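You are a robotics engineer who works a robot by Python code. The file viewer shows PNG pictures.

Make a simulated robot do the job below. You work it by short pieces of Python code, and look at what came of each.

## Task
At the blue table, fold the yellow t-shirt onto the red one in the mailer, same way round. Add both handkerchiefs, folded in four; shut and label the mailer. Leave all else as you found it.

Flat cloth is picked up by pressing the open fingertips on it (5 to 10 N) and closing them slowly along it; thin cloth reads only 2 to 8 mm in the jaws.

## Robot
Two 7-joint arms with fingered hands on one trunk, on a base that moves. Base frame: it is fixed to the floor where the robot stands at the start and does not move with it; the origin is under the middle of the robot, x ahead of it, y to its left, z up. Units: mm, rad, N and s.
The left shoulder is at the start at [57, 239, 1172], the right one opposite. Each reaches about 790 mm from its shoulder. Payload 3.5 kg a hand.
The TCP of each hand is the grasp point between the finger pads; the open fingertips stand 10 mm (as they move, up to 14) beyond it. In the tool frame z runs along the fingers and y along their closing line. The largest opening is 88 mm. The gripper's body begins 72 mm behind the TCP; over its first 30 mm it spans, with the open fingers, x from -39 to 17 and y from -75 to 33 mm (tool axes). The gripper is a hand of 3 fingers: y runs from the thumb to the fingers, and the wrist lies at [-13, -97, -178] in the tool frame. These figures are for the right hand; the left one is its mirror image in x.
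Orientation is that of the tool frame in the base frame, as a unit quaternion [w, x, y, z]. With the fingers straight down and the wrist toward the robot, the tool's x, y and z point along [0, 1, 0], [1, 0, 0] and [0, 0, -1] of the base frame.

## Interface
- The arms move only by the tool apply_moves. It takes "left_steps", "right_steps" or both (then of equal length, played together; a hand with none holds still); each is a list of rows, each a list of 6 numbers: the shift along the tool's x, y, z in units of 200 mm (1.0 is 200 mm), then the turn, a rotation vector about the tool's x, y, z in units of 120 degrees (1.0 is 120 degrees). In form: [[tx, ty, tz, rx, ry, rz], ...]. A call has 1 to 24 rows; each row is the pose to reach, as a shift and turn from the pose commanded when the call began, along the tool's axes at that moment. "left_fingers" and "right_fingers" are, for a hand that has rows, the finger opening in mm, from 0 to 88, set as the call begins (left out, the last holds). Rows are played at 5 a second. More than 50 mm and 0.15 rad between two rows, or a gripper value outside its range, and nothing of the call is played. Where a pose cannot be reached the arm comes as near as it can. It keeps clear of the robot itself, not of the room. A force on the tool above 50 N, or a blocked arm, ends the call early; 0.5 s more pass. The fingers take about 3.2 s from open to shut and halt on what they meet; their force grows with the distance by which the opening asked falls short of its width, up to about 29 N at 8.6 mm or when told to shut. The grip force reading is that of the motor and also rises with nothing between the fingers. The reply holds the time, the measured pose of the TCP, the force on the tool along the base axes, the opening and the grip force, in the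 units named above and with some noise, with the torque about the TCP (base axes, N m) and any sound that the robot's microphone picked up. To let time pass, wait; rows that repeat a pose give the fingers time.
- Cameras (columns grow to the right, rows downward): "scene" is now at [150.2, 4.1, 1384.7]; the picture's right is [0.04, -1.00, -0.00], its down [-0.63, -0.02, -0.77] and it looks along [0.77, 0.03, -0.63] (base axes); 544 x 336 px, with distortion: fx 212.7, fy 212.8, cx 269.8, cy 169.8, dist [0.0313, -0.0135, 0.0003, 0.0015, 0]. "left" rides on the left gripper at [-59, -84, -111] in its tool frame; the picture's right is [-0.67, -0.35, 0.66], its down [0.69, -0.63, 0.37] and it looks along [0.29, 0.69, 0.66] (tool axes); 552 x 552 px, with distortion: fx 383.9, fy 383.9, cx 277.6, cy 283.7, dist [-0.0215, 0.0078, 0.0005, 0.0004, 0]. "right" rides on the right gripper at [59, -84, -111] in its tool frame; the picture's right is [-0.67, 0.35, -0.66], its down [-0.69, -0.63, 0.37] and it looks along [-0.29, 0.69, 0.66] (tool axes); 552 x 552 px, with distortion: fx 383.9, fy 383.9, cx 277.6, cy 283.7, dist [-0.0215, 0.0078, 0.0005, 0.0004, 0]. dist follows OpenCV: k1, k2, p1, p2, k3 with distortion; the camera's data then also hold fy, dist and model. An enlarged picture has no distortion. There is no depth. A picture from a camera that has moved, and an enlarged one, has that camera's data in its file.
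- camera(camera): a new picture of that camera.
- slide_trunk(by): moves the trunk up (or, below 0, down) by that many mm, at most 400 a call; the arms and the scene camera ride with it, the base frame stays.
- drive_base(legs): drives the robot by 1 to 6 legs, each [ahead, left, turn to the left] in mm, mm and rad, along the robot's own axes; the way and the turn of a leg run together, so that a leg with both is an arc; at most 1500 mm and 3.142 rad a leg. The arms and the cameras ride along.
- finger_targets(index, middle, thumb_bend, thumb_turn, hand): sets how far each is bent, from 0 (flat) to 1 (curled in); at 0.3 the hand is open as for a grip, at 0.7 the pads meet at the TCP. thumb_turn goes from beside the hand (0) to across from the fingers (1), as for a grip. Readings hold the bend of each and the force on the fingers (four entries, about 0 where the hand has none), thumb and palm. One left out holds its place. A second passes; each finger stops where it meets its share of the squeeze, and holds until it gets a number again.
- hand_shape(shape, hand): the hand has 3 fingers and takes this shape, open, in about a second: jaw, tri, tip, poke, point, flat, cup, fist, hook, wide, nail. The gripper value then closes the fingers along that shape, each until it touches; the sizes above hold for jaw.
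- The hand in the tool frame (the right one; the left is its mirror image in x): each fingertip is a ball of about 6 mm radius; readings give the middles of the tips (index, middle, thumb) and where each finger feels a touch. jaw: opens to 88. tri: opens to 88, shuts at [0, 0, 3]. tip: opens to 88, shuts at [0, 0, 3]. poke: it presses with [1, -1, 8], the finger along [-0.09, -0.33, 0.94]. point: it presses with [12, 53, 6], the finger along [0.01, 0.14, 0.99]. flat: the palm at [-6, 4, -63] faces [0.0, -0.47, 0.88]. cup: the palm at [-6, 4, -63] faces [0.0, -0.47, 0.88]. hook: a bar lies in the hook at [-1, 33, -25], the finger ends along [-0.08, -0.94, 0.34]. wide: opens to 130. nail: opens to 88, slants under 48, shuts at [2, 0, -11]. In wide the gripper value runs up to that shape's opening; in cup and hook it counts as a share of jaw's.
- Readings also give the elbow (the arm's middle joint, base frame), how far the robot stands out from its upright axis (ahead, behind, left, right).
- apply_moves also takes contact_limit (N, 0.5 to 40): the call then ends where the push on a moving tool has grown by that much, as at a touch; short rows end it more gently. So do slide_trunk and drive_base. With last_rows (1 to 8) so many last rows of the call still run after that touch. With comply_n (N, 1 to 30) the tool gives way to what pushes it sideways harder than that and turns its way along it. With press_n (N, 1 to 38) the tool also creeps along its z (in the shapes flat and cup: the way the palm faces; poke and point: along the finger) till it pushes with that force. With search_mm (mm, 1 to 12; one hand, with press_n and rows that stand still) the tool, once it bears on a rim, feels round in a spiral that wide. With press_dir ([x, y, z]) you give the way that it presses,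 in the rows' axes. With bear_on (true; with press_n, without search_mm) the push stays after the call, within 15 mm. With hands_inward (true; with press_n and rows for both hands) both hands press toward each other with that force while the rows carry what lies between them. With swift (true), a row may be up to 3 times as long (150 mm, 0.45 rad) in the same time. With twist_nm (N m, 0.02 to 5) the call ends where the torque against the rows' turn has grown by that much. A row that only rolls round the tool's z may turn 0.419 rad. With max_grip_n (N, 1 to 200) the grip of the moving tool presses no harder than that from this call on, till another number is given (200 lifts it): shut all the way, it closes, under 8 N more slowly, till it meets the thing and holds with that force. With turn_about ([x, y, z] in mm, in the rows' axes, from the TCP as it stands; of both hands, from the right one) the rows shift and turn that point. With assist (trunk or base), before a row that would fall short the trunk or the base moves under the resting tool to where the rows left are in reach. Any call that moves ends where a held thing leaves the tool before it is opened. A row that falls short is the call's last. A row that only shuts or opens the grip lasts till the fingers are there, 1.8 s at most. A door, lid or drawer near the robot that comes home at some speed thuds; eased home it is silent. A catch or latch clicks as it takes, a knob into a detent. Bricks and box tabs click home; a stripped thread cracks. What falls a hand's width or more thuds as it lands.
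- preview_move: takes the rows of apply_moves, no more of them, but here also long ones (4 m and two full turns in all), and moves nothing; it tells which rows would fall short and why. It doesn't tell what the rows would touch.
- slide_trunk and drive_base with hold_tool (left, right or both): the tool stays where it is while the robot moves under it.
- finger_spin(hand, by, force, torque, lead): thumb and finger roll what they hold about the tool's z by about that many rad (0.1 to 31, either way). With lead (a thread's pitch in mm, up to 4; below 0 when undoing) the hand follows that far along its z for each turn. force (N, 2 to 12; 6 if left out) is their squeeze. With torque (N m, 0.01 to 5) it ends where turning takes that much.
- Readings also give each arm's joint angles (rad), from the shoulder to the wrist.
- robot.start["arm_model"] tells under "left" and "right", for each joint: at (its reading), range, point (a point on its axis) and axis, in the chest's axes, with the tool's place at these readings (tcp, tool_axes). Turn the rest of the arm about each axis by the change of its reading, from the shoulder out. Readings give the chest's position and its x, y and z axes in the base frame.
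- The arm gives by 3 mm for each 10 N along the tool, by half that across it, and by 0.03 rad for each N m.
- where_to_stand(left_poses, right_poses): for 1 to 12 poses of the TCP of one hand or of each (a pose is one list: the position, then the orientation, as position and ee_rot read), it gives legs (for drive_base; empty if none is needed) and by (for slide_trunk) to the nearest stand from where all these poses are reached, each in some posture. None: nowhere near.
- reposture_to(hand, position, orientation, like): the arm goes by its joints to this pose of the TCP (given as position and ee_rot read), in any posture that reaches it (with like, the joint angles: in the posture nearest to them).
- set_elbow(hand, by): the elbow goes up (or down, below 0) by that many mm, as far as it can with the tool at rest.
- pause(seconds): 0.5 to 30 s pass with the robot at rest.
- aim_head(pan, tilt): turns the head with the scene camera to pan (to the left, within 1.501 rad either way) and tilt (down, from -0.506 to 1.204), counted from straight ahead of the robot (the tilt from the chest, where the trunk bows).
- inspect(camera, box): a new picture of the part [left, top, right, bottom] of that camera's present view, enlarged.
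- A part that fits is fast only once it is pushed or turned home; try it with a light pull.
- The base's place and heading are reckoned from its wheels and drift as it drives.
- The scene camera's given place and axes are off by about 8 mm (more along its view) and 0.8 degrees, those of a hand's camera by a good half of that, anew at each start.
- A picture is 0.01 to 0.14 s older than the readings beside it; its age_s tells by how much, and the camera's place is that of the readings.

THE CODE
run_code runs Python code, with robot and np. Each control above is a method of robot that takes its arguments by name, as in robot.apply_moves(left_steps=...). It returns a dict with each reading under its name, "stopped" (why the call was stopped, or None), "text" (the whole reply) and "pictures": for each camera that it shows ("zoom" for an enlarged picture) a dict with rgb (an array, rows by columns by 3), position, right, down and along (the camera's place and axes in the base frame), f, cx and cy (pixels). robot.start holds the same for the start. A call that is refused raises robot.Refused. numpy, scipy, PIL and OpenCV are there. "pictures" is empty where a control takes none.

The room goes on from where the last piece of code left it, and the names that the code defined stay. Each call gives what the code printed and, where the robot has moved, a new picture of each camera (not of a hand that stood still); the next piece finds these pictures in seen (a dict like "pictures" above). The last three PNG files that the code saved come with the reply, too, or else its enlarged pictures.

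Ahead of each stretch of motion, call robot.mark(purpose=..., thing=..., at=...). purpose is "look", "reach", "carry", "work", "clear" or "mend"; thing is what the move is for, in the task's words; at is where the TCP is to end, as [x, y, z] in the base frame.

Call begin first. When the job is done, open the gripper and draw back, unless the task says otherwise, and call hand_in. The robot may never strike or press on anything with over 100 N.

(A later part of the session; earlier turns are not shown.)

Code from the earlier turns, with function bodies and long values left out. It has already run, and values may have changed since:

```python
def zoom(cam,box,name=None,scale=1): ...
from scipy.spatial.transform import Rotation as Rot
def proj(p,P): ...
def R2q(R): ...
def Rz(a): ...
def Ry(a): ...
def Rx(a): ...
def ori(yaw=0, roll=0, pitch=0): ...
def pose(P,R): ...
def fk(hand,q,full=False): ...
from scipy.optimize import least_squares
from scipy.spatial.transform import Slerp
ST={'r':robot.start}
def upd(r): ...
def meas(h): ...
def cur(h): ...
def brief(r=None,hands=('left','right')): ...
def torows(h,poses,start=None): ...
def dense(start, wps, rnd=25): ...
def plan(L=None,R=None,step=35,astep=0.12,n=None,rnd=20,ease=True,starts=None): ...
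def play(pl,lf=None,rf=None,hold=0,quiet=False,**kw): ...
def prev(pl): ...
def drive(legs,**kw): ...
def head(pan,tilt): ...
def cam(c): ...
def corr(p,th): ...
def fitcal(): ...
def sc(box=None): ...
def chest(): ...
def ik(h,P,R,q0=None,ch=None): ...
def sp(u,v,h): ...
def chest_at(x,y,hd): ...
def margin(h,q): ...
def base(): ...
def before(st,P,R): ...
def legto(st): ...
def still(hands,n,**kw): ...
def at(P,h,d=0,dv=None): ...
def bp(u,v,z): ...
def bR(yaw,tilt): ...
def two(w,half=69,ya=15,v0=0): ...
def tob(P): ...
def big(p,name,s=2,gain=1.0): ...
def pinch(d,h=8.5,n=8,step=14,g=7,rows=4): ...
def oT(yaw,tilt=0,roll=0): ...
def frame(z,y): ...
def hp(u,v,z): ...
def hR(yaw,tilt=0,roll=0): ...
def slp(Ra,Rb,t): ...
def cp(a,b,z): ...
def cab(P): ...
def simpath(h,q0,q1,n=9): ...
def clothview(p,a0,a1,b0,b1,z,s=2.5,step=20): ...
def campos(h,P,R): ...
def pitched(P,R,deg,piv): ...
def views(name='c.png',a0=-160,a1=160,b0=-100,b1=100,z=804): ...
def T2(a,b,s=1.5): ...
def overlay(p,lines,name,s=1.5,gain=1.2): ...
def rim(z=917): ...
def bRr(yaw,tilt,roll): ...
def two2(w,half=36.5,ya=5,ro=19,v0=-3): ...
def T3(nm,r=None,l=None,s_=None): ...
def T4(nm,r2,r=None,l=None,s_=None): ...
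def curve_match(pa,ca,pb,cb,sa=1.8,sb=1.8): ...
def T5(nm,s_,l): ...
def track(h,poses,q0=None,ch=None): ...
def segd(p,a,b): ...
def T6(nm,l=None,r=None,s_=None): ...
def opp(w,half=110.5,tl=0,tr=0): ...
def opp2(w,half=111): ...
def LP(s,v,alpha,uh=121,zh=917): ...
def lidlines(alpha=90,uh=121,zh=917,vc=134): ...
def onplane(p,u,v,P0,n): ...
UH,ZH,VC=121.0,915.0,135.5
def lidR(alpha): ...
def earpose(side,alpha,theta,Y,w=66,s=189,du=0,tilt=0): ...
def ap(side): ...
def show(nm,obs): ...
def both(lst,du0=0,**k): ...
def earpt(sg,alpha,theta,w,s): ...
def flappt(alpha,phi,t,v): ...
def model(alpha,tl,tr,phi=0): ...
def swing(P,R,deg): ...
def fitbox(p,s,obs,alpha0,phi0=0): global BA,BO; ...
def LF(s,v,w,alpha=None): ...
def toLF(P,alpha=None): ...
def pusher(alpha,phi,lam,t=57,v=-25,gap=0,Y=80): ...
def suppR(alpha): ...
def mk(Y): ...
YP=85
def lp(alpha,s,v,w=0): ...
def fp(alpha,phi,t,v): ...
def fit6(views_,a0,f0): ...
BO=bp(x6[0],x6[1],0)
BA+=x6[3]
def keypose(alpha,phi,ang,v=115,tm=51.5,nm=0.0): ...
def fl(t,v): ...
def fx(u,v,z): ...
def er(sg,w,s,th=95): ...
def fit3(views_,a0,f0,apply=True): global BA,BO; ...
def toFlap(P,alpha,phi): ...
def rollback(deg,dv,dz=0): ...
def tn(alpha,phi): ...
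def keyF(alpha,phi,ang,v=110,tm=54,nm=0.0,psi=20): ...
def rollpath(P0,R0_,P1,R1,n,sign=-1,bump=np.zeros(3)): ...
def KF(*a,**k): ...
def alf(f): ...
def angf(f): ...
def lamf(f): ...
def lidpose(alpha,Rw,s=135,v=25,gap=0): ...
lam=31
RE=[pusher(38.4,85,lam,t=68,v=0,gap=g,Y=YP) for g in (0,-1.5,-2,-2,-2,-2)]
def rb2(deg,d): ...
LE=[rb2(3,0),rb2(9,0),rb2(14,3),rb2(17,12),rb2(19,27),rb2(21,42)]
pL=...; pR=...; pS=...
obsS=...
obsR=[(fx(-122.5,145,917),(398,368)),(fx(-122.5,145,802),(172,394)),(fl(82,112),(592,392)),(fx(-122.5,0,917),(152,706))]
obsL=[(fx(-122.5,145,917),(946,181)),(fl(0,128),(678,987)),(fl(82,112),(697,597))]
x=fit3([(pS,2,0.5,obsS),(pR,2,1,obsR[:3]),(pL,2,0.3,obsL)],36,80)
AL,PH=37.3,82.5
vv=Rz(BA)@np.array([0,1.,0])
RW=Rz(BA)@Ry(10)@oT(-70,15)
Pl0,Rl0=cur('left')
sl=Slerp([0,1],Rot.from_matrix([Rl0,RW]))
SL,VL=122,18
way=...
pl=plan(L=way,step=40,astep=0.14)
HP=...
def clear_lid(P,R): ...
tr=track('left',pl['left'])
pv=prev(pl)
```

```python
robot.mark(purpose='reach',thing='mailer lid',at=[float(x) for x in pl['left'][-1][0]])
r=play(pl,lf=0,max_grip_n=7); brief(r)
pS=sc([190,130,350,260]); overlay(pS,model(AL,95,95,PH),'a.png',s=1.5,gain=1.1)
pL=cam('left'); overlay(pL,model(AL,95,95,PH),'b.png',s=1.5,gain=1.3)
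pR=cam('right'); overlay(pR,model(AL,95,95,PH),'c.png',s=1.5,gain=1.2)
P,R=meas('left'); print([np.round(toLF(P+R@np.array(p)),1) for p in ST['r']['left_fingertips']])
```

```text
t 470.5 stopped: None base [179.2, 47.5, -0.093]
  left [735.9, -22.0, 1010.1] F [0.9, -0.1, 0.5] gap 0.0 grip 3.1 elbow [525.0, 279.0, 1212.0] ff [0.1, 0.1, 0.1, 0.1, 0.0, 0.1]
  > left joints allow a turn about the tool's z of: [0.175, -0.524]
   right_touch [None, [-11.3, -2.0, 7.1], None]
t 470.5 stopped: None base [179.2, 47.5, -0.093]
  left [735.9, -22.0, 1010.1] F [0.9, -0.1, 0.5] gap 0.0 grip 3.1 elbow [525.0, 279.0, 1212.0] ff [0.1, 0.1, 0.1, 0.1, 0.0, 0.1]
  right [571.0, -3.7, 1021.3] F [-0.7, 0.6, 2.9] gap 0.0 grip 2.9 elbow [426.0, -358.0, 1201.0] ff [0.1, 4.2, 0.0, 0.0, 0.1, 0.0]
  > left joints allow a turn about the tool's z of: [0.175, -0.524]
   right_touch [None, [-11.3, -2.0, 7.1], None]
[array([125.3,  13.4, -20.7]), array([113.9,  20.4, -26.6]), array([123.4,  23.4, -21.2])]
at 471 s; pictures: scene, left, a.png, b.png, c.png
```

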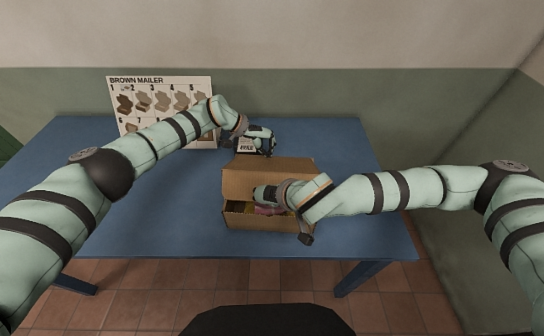

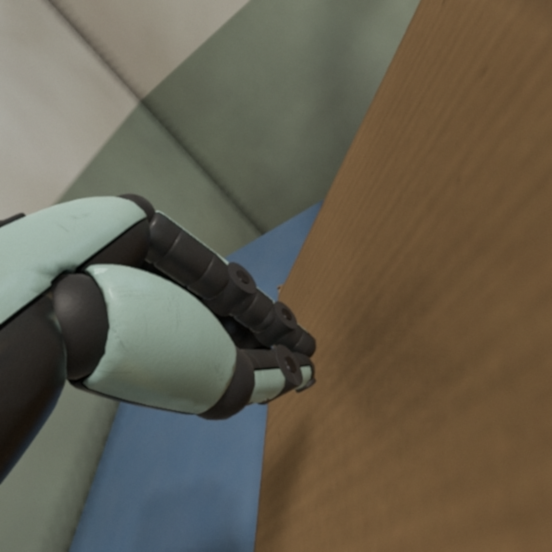

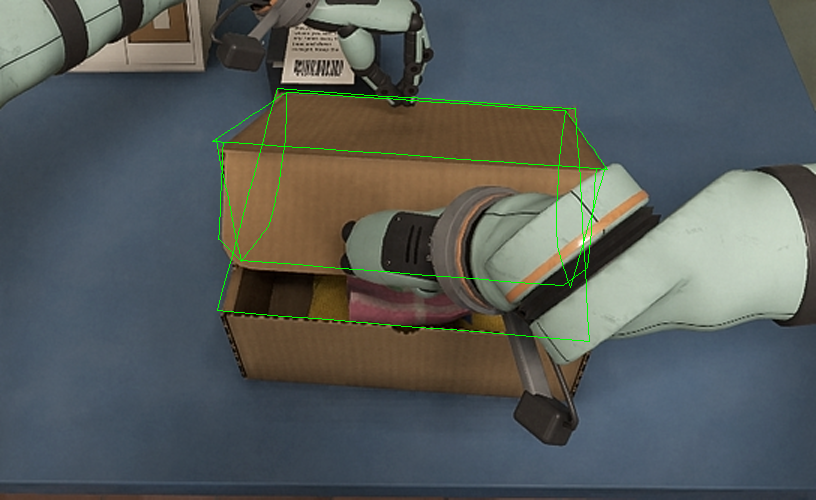

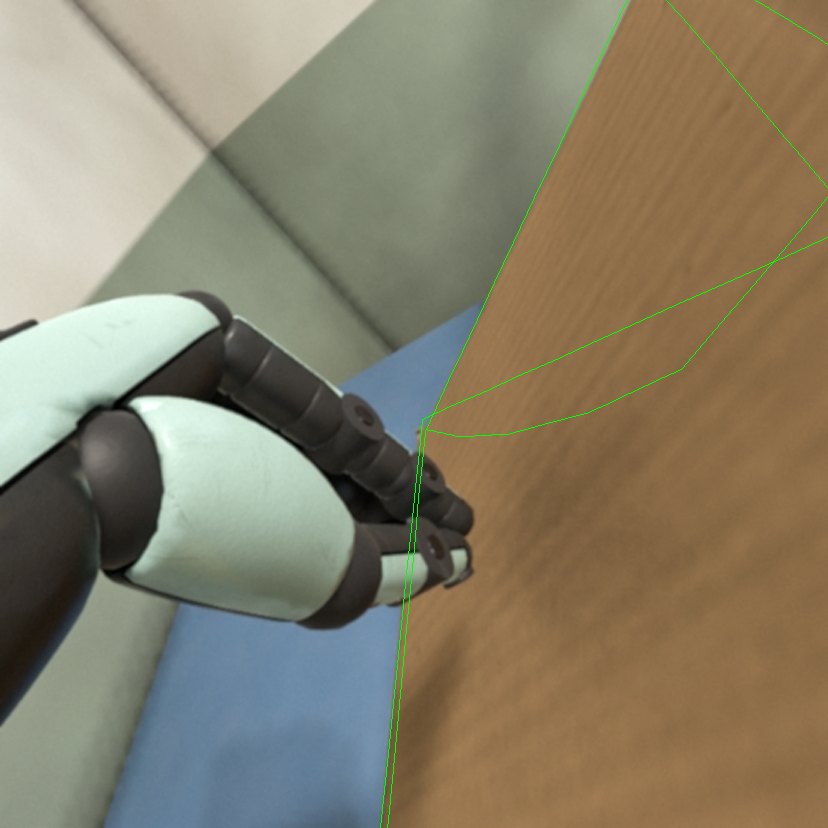

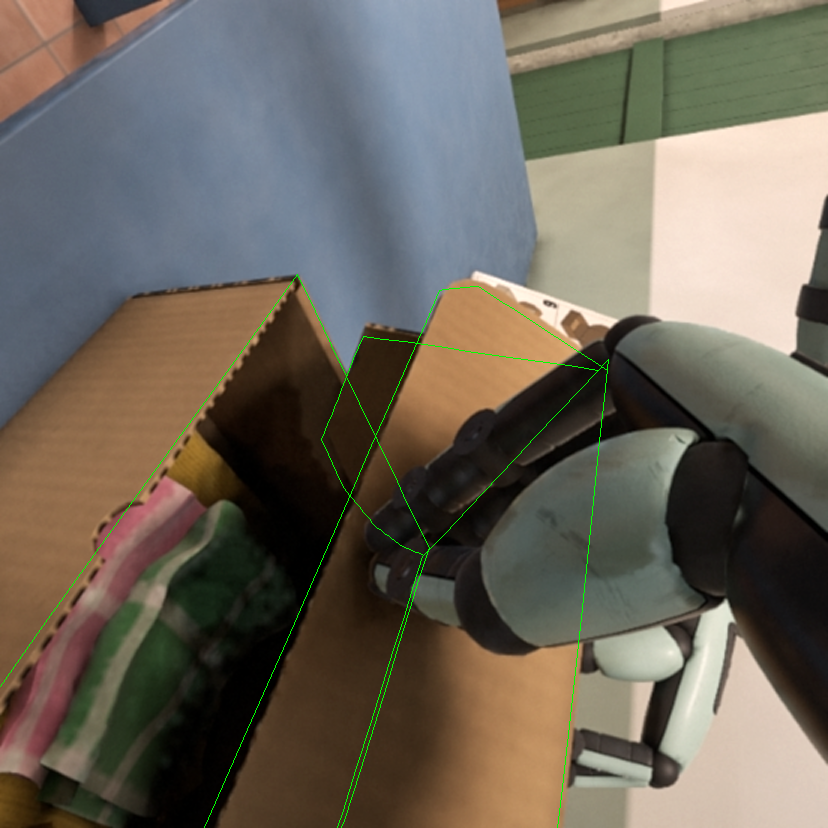

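```python
Pr0,Rr0=cur('right')
Pm_,Rm_=pusher(AL,PH,31,t=68,v=0,gap=0,Y=YP)
t_,n_=tn(AL,PH); d=Pr0-Pm_; print('offset t,v,n',round(d@t_,1),round(d@vv,1),round(d@n_,1))
V0=d@vv; T0=68+d@t_
keys=[(36.6,84,31),(35.2,87.5,32),(33.3,92,33),(31.2,96,34.5),(29.2,99.5,36),(27.2,102.5,37),(25.8,104.2,37.7),(25.2,105,38)]
LF_=[lidpose(AL,RW,s=SL,v=VL,gap=g) for g in (7,2,-1.5)]; RF_=[(Pr0,Rr0)]*3
for i,(a_,f,l) in enumerate(keys):
    LF_.append(lidpose(a_,RW,s=SL,v=VL,gap=-2.5)); RF_.append(pusher(a_,f,l,t=T0-6*(AL-a_)/12,v=V0,gap=-1,Y=YP))
for (P,R),(P2,R2) in zip(LF_,RF_): print(np.round(P),np.round(P2))
pl={'left':LF_,'right':RF_}; pv=prev(pl)
if 'every row' in pv['text']:
    robot.mark(purpose='work',thing='mailer lid',at=[float(x) for x in RF_[-1][0]])
    r=play(pl,contact_limit=12)
    a_,f,_=keys[-1]
    pS=sc([190,130,350,260]); overlay(pS,model(a_,95,95,f),'a.png',s=1.5,gain=1.1)
    pL=cam('left'); overlay(pL,model(a_,95,95,f),'b.png',s=1.5,gain=1.3)
    pR=cam('right'); overlay(pR,model(a_,95,95,f),'c.png',s=2,gain=1.3)
```

```text
offset t,v,n 0.0 0.9 1.5
[ 732.  -22. 1007.] [ 569.   -3. 1022.]
[ 729.  -21. 1003.] [ 569.   -3. 1022.]
[ 727.  -21. 1000.] [ 569.   -3. 1022.]
[725. -20. 998.] [ 571.   -4. 1016.]
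[723. -20. 996.] [ 572.   -4. 1008.]
[721. -19. 992.] [573.  -4. 997.]
[718. -19. 989.] [574.  -4. 986.]
[716. -18. 985.] [575.  -4. 977.]
[713. -18. 981.] [575.  -5. 968.]
[712. -18. 979.] [576.  -5. 962.]
[711. -17. 977.] [576.  -5. 959.]
preview: every row is in reach
left fingertips at the last pose, as now bent (base frame): [[707.0, -21.0, 975.0], [721.0, -17.0, 973.0], [711.0, -12.0, 975.0]]
right fingertips at the last pose, as now bent (base frame): [[575.0, -3.0, 953.0], [587.0, -8.0, 962.0], [578.0, -10.0, 957.0]]
t 474.2 stopped: None base [179.2, 47.5, -0.093]
  left [711.5, -16.8, 978.5] F [2.1, -1.0, 1.5] gap 0.0 grip 4.0 elbow [516.0, 300.1, 1190.0] ff [0.0, 0.1, 0.0, 0.1, 6.8, 0.0]
  right [576.5, -4.8, 958.1] F [-2.7, 1.1, 2.7] gap 0.0 grip 3.2 elbow [402.0, -355.0, 1155.0] ff [0.1, 6.2, 0.0, 0.0, 0.1, 0.0]
  > left joints allow a turn about the tool's z of: [0.349, -0.524]
  > right joints allow a turn about the tool's z of: [1.92, -2.967]
   left_touch [None, None, [0.7, -3.9, 5.0]]
   right_touch [None, [-10.7, -2.8, 6.4], None]
at 474 s; pictures: scene, right, left, a.png, b.png, c.png
```

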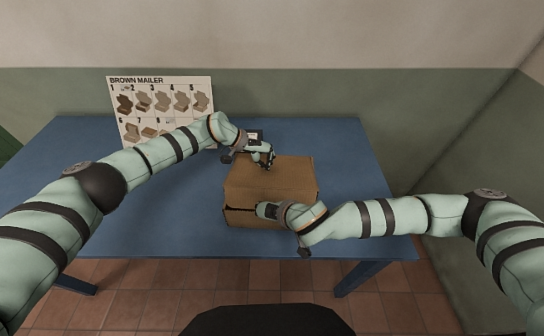

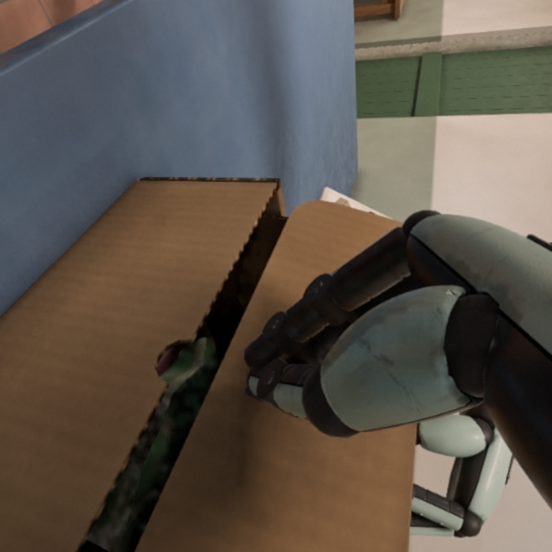

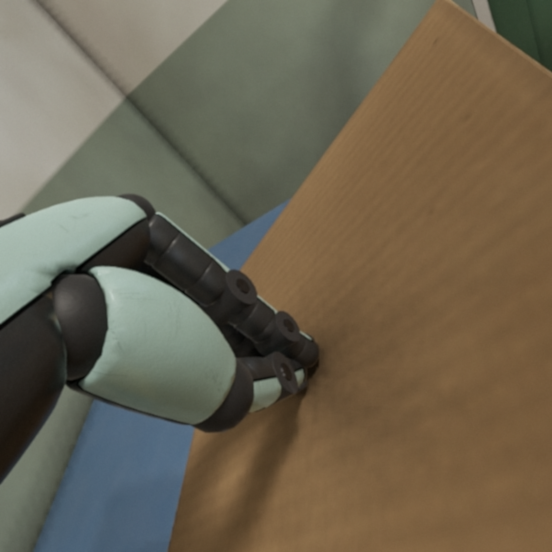

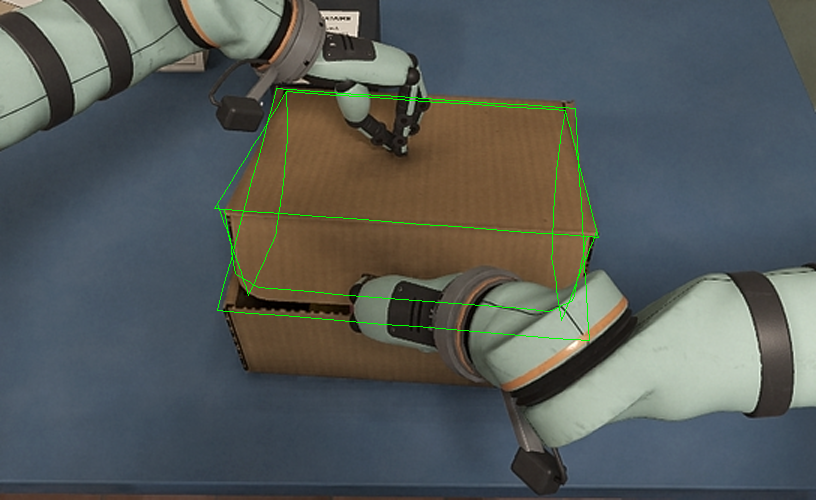

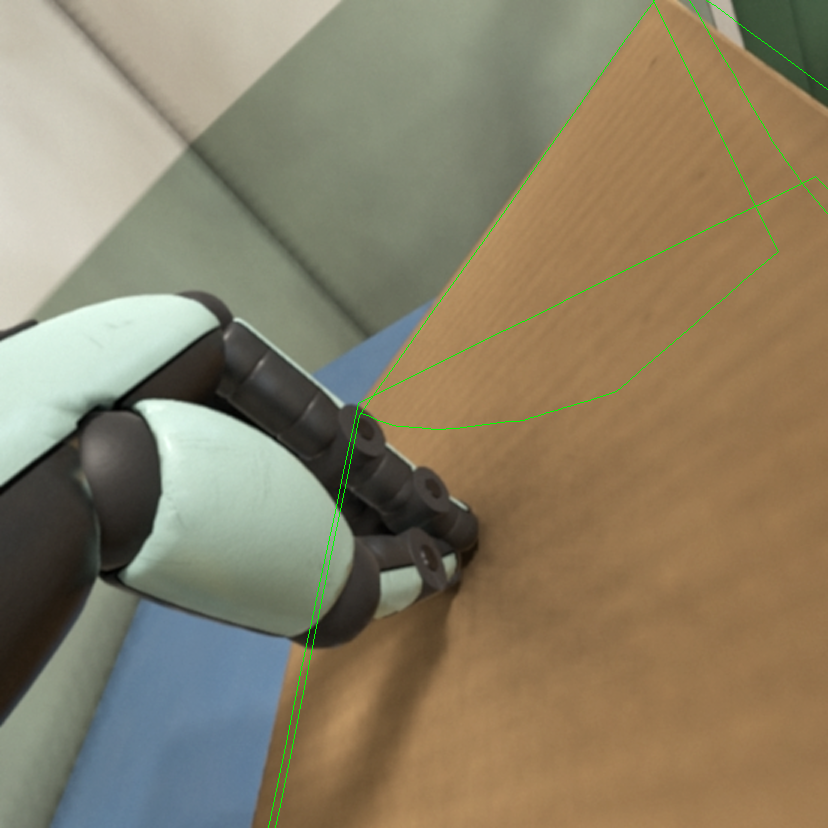

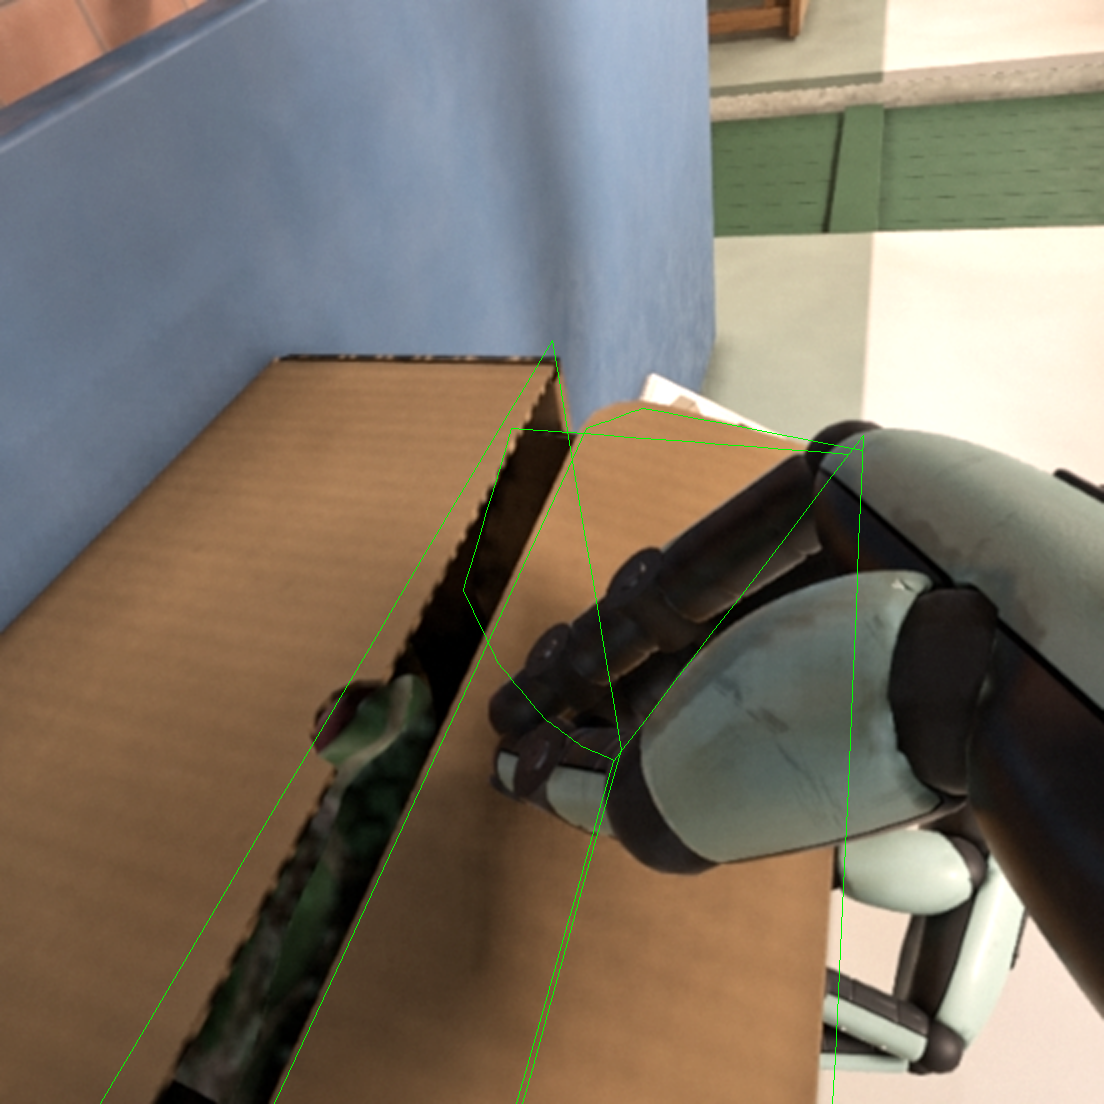

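```python
big(pS,'a.png',s=2,gain=1.3)
pz=zoom('right',[200,150,360,310]); big(pz,'b.png',s=2,gain=1.5)
print(np.asarray(pz['rgb']).shape)
```

```text
(552, 552, 3)
at 474 s; pictures: a.png, b.png
```

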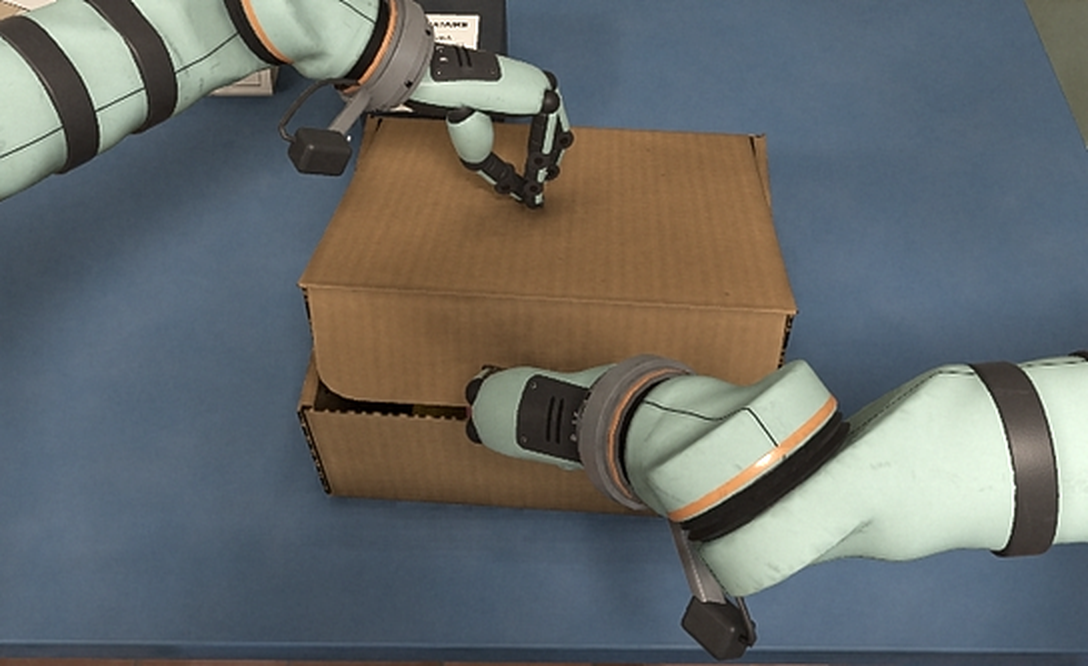

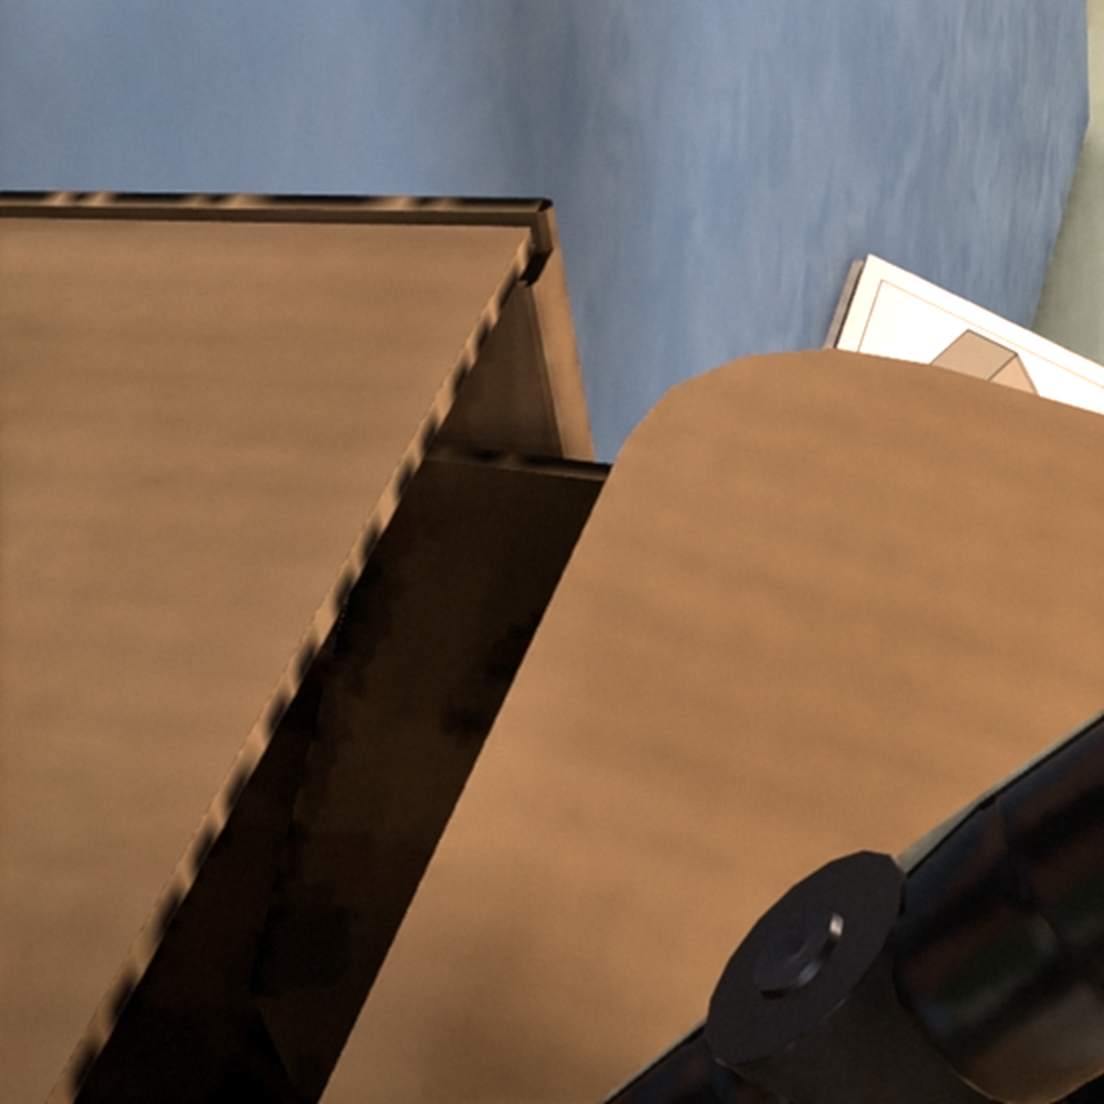

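```python
def linres(p,s,A,B,uv):
    pts=np.linspace(A,B,40); dep=(pts-p['position'])@p['along']; pts=pts[dep>30]
    q=proj(p,pts); x=(np.array(uv)+.5)/s-.5
    i=np.argsort(np.linalg.norm(q-x,axis=1))[:2]; i.sort(); d=q[i[1]]-q[i[0]]; d/=np.linalg.norm(d)
    e=x-q[i[0]]; return d[0]*e[1]-d[1]*e[0]
Pm,Rm=meas('right'); tipM=Pm+Rm@np.array(ST['r']['right_fingertips'][1])
Pq,Rq=meas('left'); tipT=Pq+Rq@np.array(ST['r']['left_fingertips'][2])
B0,A0=BO.copy(),BA
def res(x):
    global BO,BA
    BO=B0+np.array([x[0],x[1],0]); BA=A0+x[2]; a,f=x[3],x[4]; o=[]
    for uv in ((553,367),(392,668),(160,1090)): o.append(linres(pR,2,bp(-122.5,145,917),bp(-122.5,-100,917),uv))
    for uv in ((578,432),(275,1100)): o.append(linres(pR,2,flappt(a,f,82,128),flappt(a,f,82,-100),uv))
    o+=list(0.5*(proj(pR,bp(-122.5,145,917)[None])[0]-np.array([558,357])/2))
    o+=list(0.5*(proj(pR,bp(-122.5,145,802)[None])[0]-np.array([274,357])/2))
    for q,uv in ((bp(-122.5,145,917),(298,407)),(bp(-122.5,145,802),(329,494)),(bp(122.5,-145,917),(765,134)),(flappt(a,f,0,128),(312,289)),(flappt(a,f,0,-128),(785,314))):
        o+=list(0.4*(proj(pS,q[None])[0]-np.array(uv)/2+np.array([1.5,2.5])))
    o.append(toFlap(tipM,a,f)[2]-8.0); o.append(0.7*(toLF_(tipT,a)[2]+7.0))
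    return np.array(o)
def toLF_(P,a):
    q=lidR(a).T@(np.array(P)-bp(UH,0,ZH)); return np.array([q[2],q[1],-q[0]])
o=least_squares(res,[0,0,0,25,100]); res(o.x); x=o.x
print('shift',np.round(Rz(-A0)@np.array([x[0],x[1],0]),1),np.round(BO,1),round(BA,2),np.round(x[3:],1),np.round(o.fun,1))
print('edge',np.round(tob(flappt(x[3],x[4],82,0)),1),'tip',np.round(toFlap(tipM,x[3],x[4]),1),np.round(tob(tipM),1),np.round(toLF_(tipT,x[3]),1))
overlay(pS,model(x[3],95,95,x[4]),'a.png',s=1.5,gain=1.1)
overlay(pR,model(x[3],95,95,x[4]),'c.png',s=2,gain=1.3)
```

```text
shift [10.4  1.5  0. ] [705.6 -33.1   0. ] -11.34 [24.5 95.7] [-0.4 -1.5  0.4 -0.1 -0.4 -0.9  1.1 -0.   0.3 -0.2  0.1 -0.5 -0.  -0.2  0.4 -1.  -2.3 -0.1 -1.8  0.3  0. ]
edge [-123.9    0.   936.8] tip [58.5  0.2  8.3] [-124.1    0.2  961.8] [132.4  21.8  -7. ]
at 474 s; pictures: a.png, c.png
```

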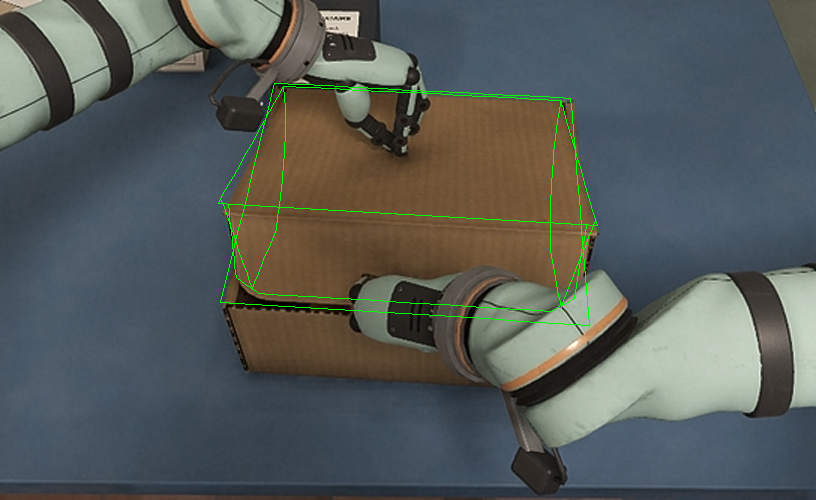

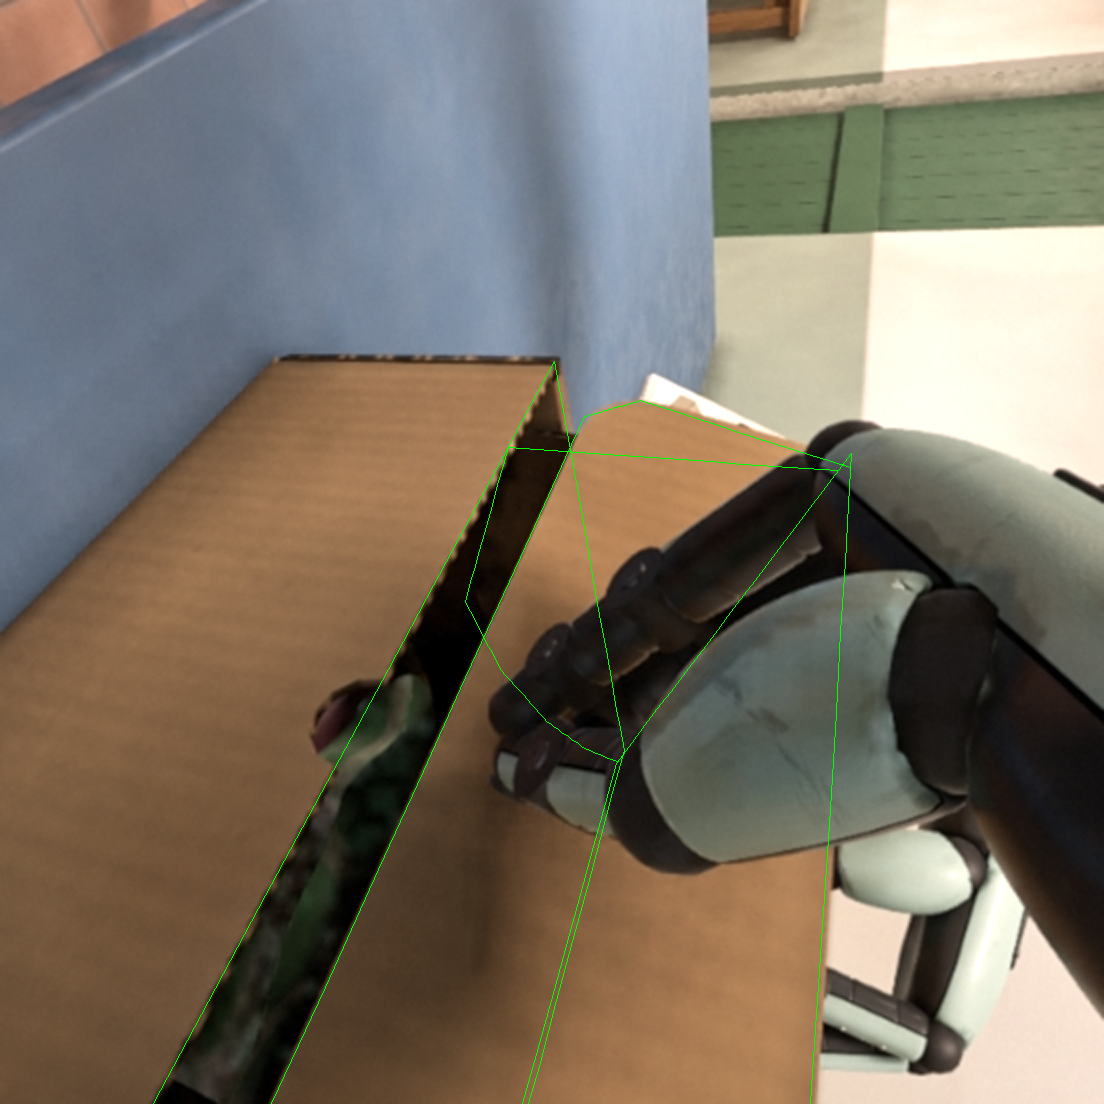

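```python
AL,PH=x[3],x[4]
uu=Rz(BA)@np.array([1.,0,0]); vv=Rz(BA)@np.array([0,1.,0])
Pr0,Rr0=cur('right'); Pl0,Rl0=cur('left')
tm0=toFlap(tipM,AL,PH)[0]; s0=toLF_(tipT,AL)[0]
def Rpt(a,f,t): 
    return flappt(a,f,t,0)+tn(a,f)[1]*8
def Lpt(a,s): return LF(s,0,-7,a)
keys=[(24.3,98,0.5,1),(23.9,101.5,1,2),(23.4,104.5,2,3),(23.0,106.5,3,3.5)]
LG=[(Pl0+Lpt(a,s0+ds)-Lpt(AL,s0),Rl0) for a,f,dt,ds in keys]
RG=[(Pr0+Rpt(a,f,tm0-dt)-Rpt(AL,PH,tm0),Rr0) for a,f,dt,ds in keys]
for (P,R),(P2,R2) in zip(LG,RG): print(np.round(P,1),np.round(P2,1))
print('edge goal',np.round(tob(flappt(23,106.5,82,0)),1))
pl={'left':LG,'right':RG}; pv=prev(pl)
if 'every row' in pv['text']:
    robot.mark(purpose='work',thing='mailer front flap',at=[float(v) for v in RG[-1][0]])
    r=play(pl,contact_limit=12)
    a_,f=keys[-1][:2]
    pS=sc([190,130,350,260]); big(pS,'a.png',s=2,gain=1.3)
    pR=cam('right'); overlay(pR,model(a_,95,95,f),'c.png',s=2,gain=1.3)
```

```text
[710.2 -17.2 977.5] [578.3  -5.2 958.1]
[708.8 -16.9 977.1] [581.4  -5.8 955.5]
[707.4 -16.6 976.5] [584.   -6.3 953.5]
[706.6 -16.4 975.8] [585.7  -6.7 952.3]
edge goal [-109.2    0.   927.3]
preview: every row is in reach
left fingertips at the last pose, as now bent (base frame): [[701.0, -16.0, 975.0], [717.0, -17.0, 972.0], [709.0, -11.0, 973.0]]
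right fingertips at the last pose, as now bent (base frame): [[586.0, -4.0, 946.0], [595.0, -10.0, 955.0], [588.0, -13.0, 950.0]]
t 475.5 stopped: None base [179.2, 47.5, -0.093]
  left [707.6, -15.6, 977.4] F [1.7, 0.0, 2.8] gap 0.0 grip 6.5 elbow [515.0, 305.0, 1189.0] ff [0.0, 0.0, 0.0, 0.0, 9.8, 0.0]
  right [585.2, -6.4, 951.2] F [-2.4, 0.6, 1.6] gap 0.0 grip 3.6 elbow [403.0, -354.0, 1155.0] ff [0.0, 5.7, 0.1, 0.0, 0.1, 0.1]
  > left joints allow a turn about the tool's z of: [0.349, -0.349]
  > right joints allow a turn about the tool's z of: [1.92, -2.967]
   left_touch [None, None, [1.6, -3.6, 3.6]]
   right_touch [None, [-9.2, -2.8, 6.2], None]
at 476 s; pictures: scene, right, left, a.png, c.png
```

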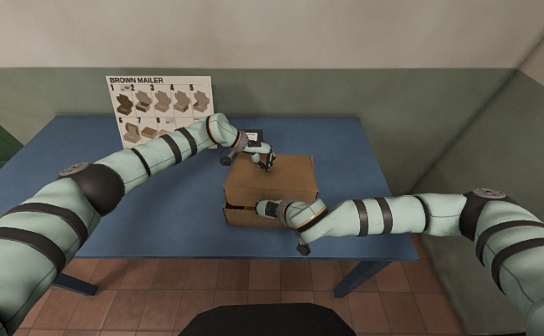

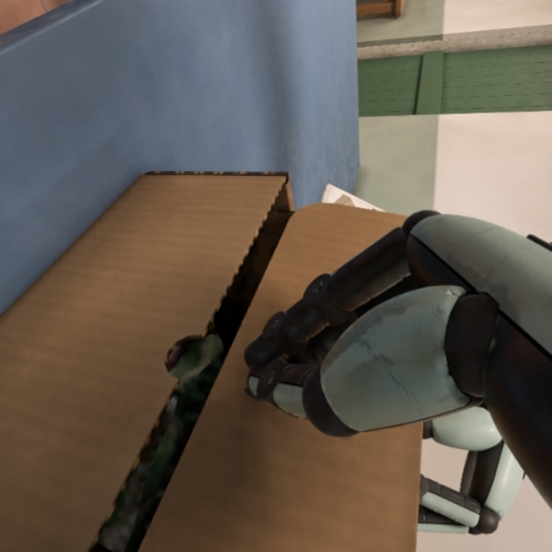

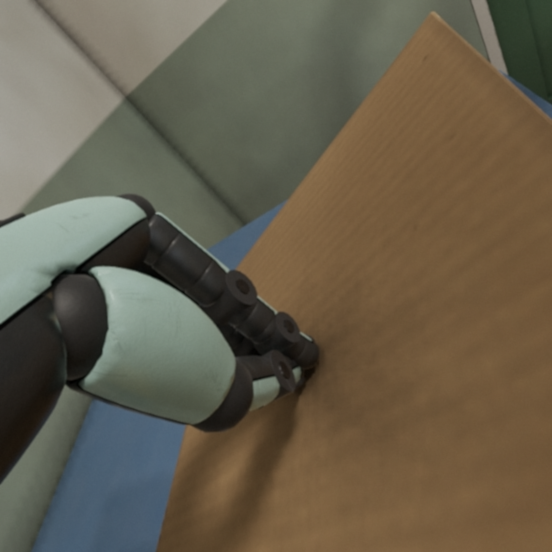

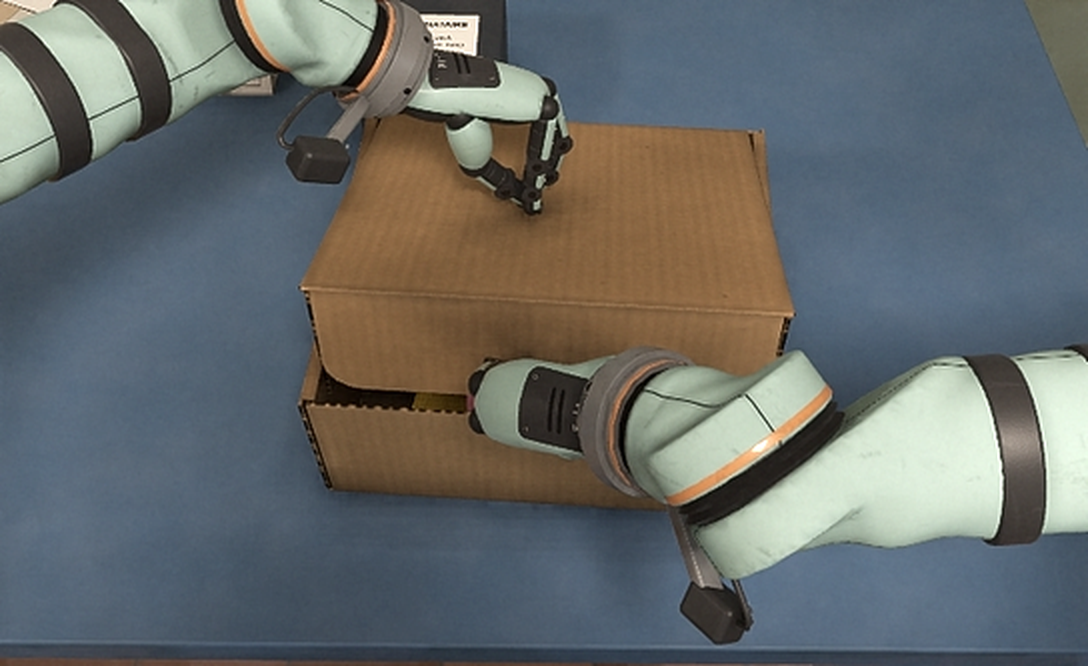

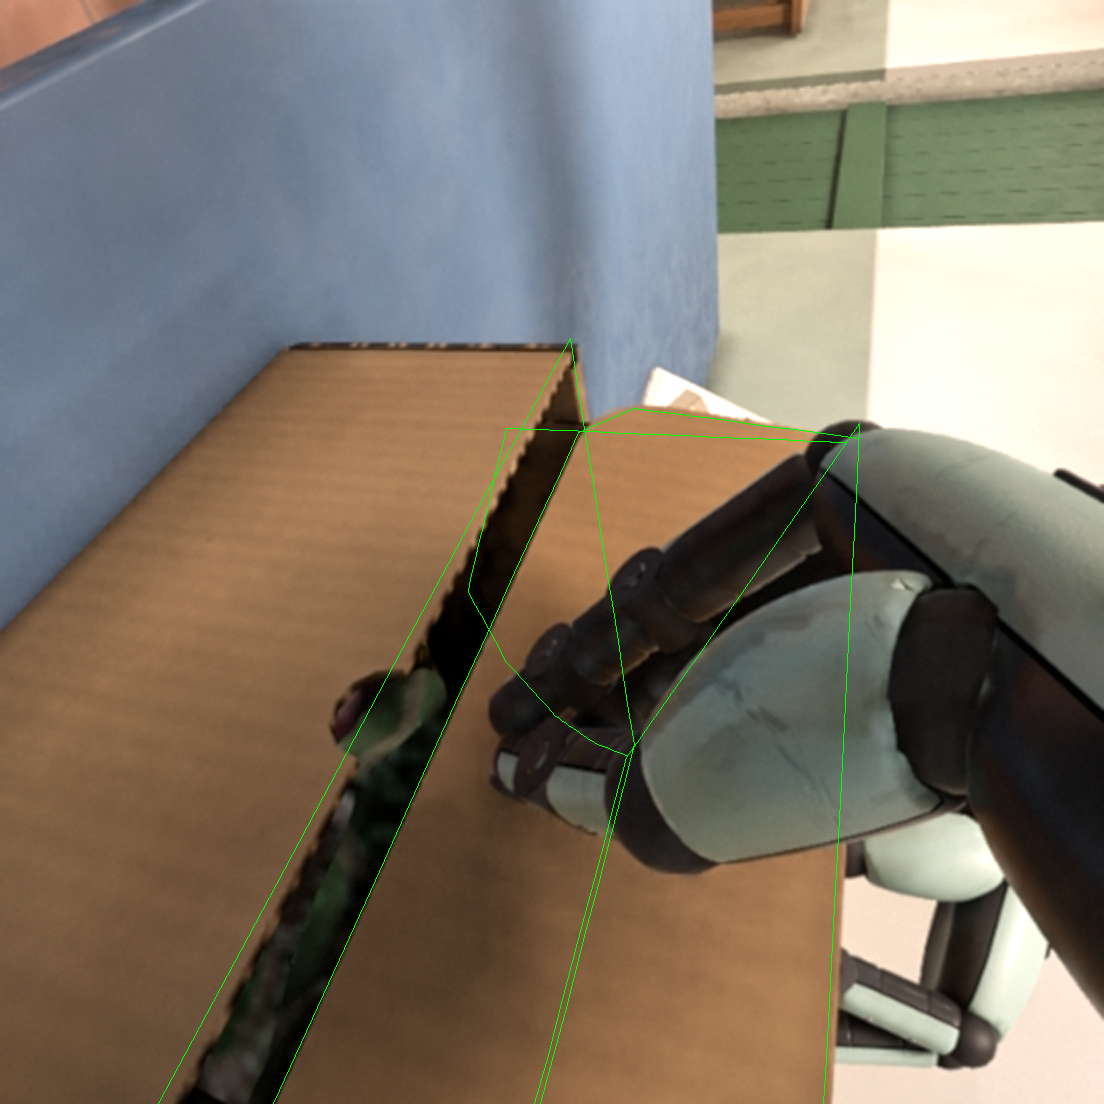

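```python
def refit(rimpts,edgepts,cornR,scn,a0,f0):
    global BO,BA,tipM,tipT
    Pm,Rm=meas('right'); tipM=Pm+Rm@np.array(ST['r']['right_fingertips'][1])
    Pq,Rq=meas('left'); tipT=Pq+Rq@np.array(ST['r']['left_fingertips'][2])
    B0,A0=BO.copy(),BA
    def res(x):
        global BO,BA
        BO=B0+np.array([x[0],x[1],0]); BA=A0+x[2]; a,f=x[3],x[4]; o=[]
        for uv in rimpts: o.append(linres(pR,2,bp(-122.5,145,917),bp(-122.5,-100,917),uv))
        for uv in edgepts: o.append(linres(pR,2,flappt(a,f,82,128),flappt(a,f,82,-100),uv))
        for q,uv in zip((bp(-122.5,145,917),bp(-122.5,145,802)),cornR): o+=list(0.5*(proj(pR,q[None])[0]-np.array(uv)/2))
        for q,uv in zip((bp(-122.5,145,917),bp(-122.5,145,802),bp(122.5,-145,917),flappt(a,f,0,128),flappt(a,f,0,-128)),scn):
            o+=list(0.4*(proj(pS,q[None])[0]-np.array(uv)/2+np.array([1.5,2.5])))
        o.append(toFlap(tipM,a,f)[2]-8.0); o.append(0.7*(toLF_(tipT,a)[2]+7.0))
        return np.array(o)
    o=least_squares(res,[0,0,0,a0,f0]); res(o.x); x=o.x
    print('shift',np.round(Rz(-A0)@np.array([x[0],x[1],0]),1),np.round(BO,1),round(BA,2),np.round(x[3:],1),np.round(o.fun,1))
    print('edge',np.round(tob(flappt(x[3],x[4],82,0)),1),'tip',np.round(toFlap(tipM,x[3],x[4]),1),np.round(tob(tipM),1),np.round(toLF_(tipT,x[3]),1))
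    return x
x=refit(((570,355),(413,664),(186,1085)),((583,432),(274,1100)),((577,345),(285,347)),((299,403),(332,489),(763,130),(312,292),(783,316)),23,103)
```

```text
shift [4.5 0.5 0. ] [710.1 -33.5   0. ] -11.51 [ 23.1 101.3] [ 0.4 -2.4  0.3 -1.7  0.4 -1.1  1.3  0.2  0.4 -0.3 -0.5 -1.1 -0.4  0.1  0.4 -0.7 -2.4 -0.3 -1.6  0.5 -0. ]
edge [-116.5   -0.   928.7] tip [57.  -0.5  8.5] [-119.8   -0.5  954.9] [139.7  21.5  -7. ]
at 476 s; pictures: none, as the robot has not moved
```

```python
AL,PH=x[3],x[4]
uu=Rz(BA)@np.array([1.,0,0]); vv=Rz(BA)@np.array([0,1.,0])
Pr0,Rr0=cur('right'); Pl0,Rl0=cur('left')
tm0=toFlap(tipM,AL,PH)[0]; s0=toLF_(tipT,AL)[0]
keys=[(22.9,104,0.5,0.5),(22.5,106.5,1,1),(21.7,107.5,1.5,1),(20.5,107.3,2,1),(19.2,106.5,3,1),(18,105.5,4,1),(17.2,104.8,4.5,1)]
LG=[(Pl0+Lpt(a,s0+ds)-Lpt(AL,s0),Rl0) for a,f,dt,ds in keys]
RG=[(Pr0+Rpt(a,f,tm0-dt)-Rpt(AL,PH,tm0),Rr0) for a,f,dt,ds in keys]
for (P,R),(P2,R2),k in zip(LG,RG,keys): print(np.round(P,1),np.round(P2,1),np.round(tob(flappt(k[0],k[1],82,0)),1))
pl={'left':LG,'right':RG}; pv=prev(pl)
if 'every row' in pv['text']:
    robot.mark(purpose='work',thing='mailer lid',at=[float(v) for v in RG[-1][0]])
    r=play(pl,contact_limit=8)
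    a_,f=keys[-1][:2]
    pS=sc([190,130,350,260]); big(pS,'a.png',s=2,gain=1.3)
    pR=cam('right'); overlay(pR,model(a_,95,95,f),'c.png',s=2,gain=1.3)
```

```text
[706.  -16.3 975.6] [588.2  -7.2 951.3] [-112.8   -0.   927.4]
[705.1 -16.1 975. ] [590.3  -7.6 949.4] [-109.3   -0.   925.3]
[704.3 -16.  973.2] [590.8  -7.7 946.4] [-108.   -0.  922.]
[703.1 -15.7 970.5] [590.   -7.6 942. ] [-108.4    0.   917.2]
[701.9 -15.5 967.5] [588.7  -7.3 937.8] [-109.5   -0.   912. ]
[700.8 -15.3 964.8] [587.4  -7.  934. ] [-110.8   -0.   907.2]
[700.2 -15.1 962.9] [586.5  -6.8 931.3] [-111.7    0.   904. ]
preview: every row is in reach
left fingertips at the last pose, as now bent (base frame): [[694.0, -14.0, 962.0], [710.0, -16.0, 959.0], [703.0, -11.0, 962.0]]
right fingertips at the last pose, as now bent (base frame): [[587.0, -4.0, 925.0], [596.0, -10.0, 934.0], [588.0, -13.0, 929.0]]
t 477.4 stopped: None base [179.2, 47.5, -0.093]
  left [701.0, -14.3, 965.0] F [1.7, -1.7, 3.6] gap 0.0 grip 7.2 elbow [511.0, 308.0, 1182.0] ff [0.0, 0.0, 0.0, 0.0, 0.0, 0.1]
  right [586.6, -7.2, 930.1] F [-2.3, 0.9, 0.3] gap 0.0 grip 2.7 elbow [397.0, -350.0, 1143.0] ff [0.0, 4.7, 0.0, 0.0, 0.0, 0.1]
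  > left joints allow a turn about the tool's z of: [0.349, -0.349]
  > right joints allow a turn about the tool's z of: [1.92, -2.793]
   right_touch [None, [-9.4, -2.1, 7.0], None]
at 477 s; pictures: scene, right, left, a.png, c.png
```

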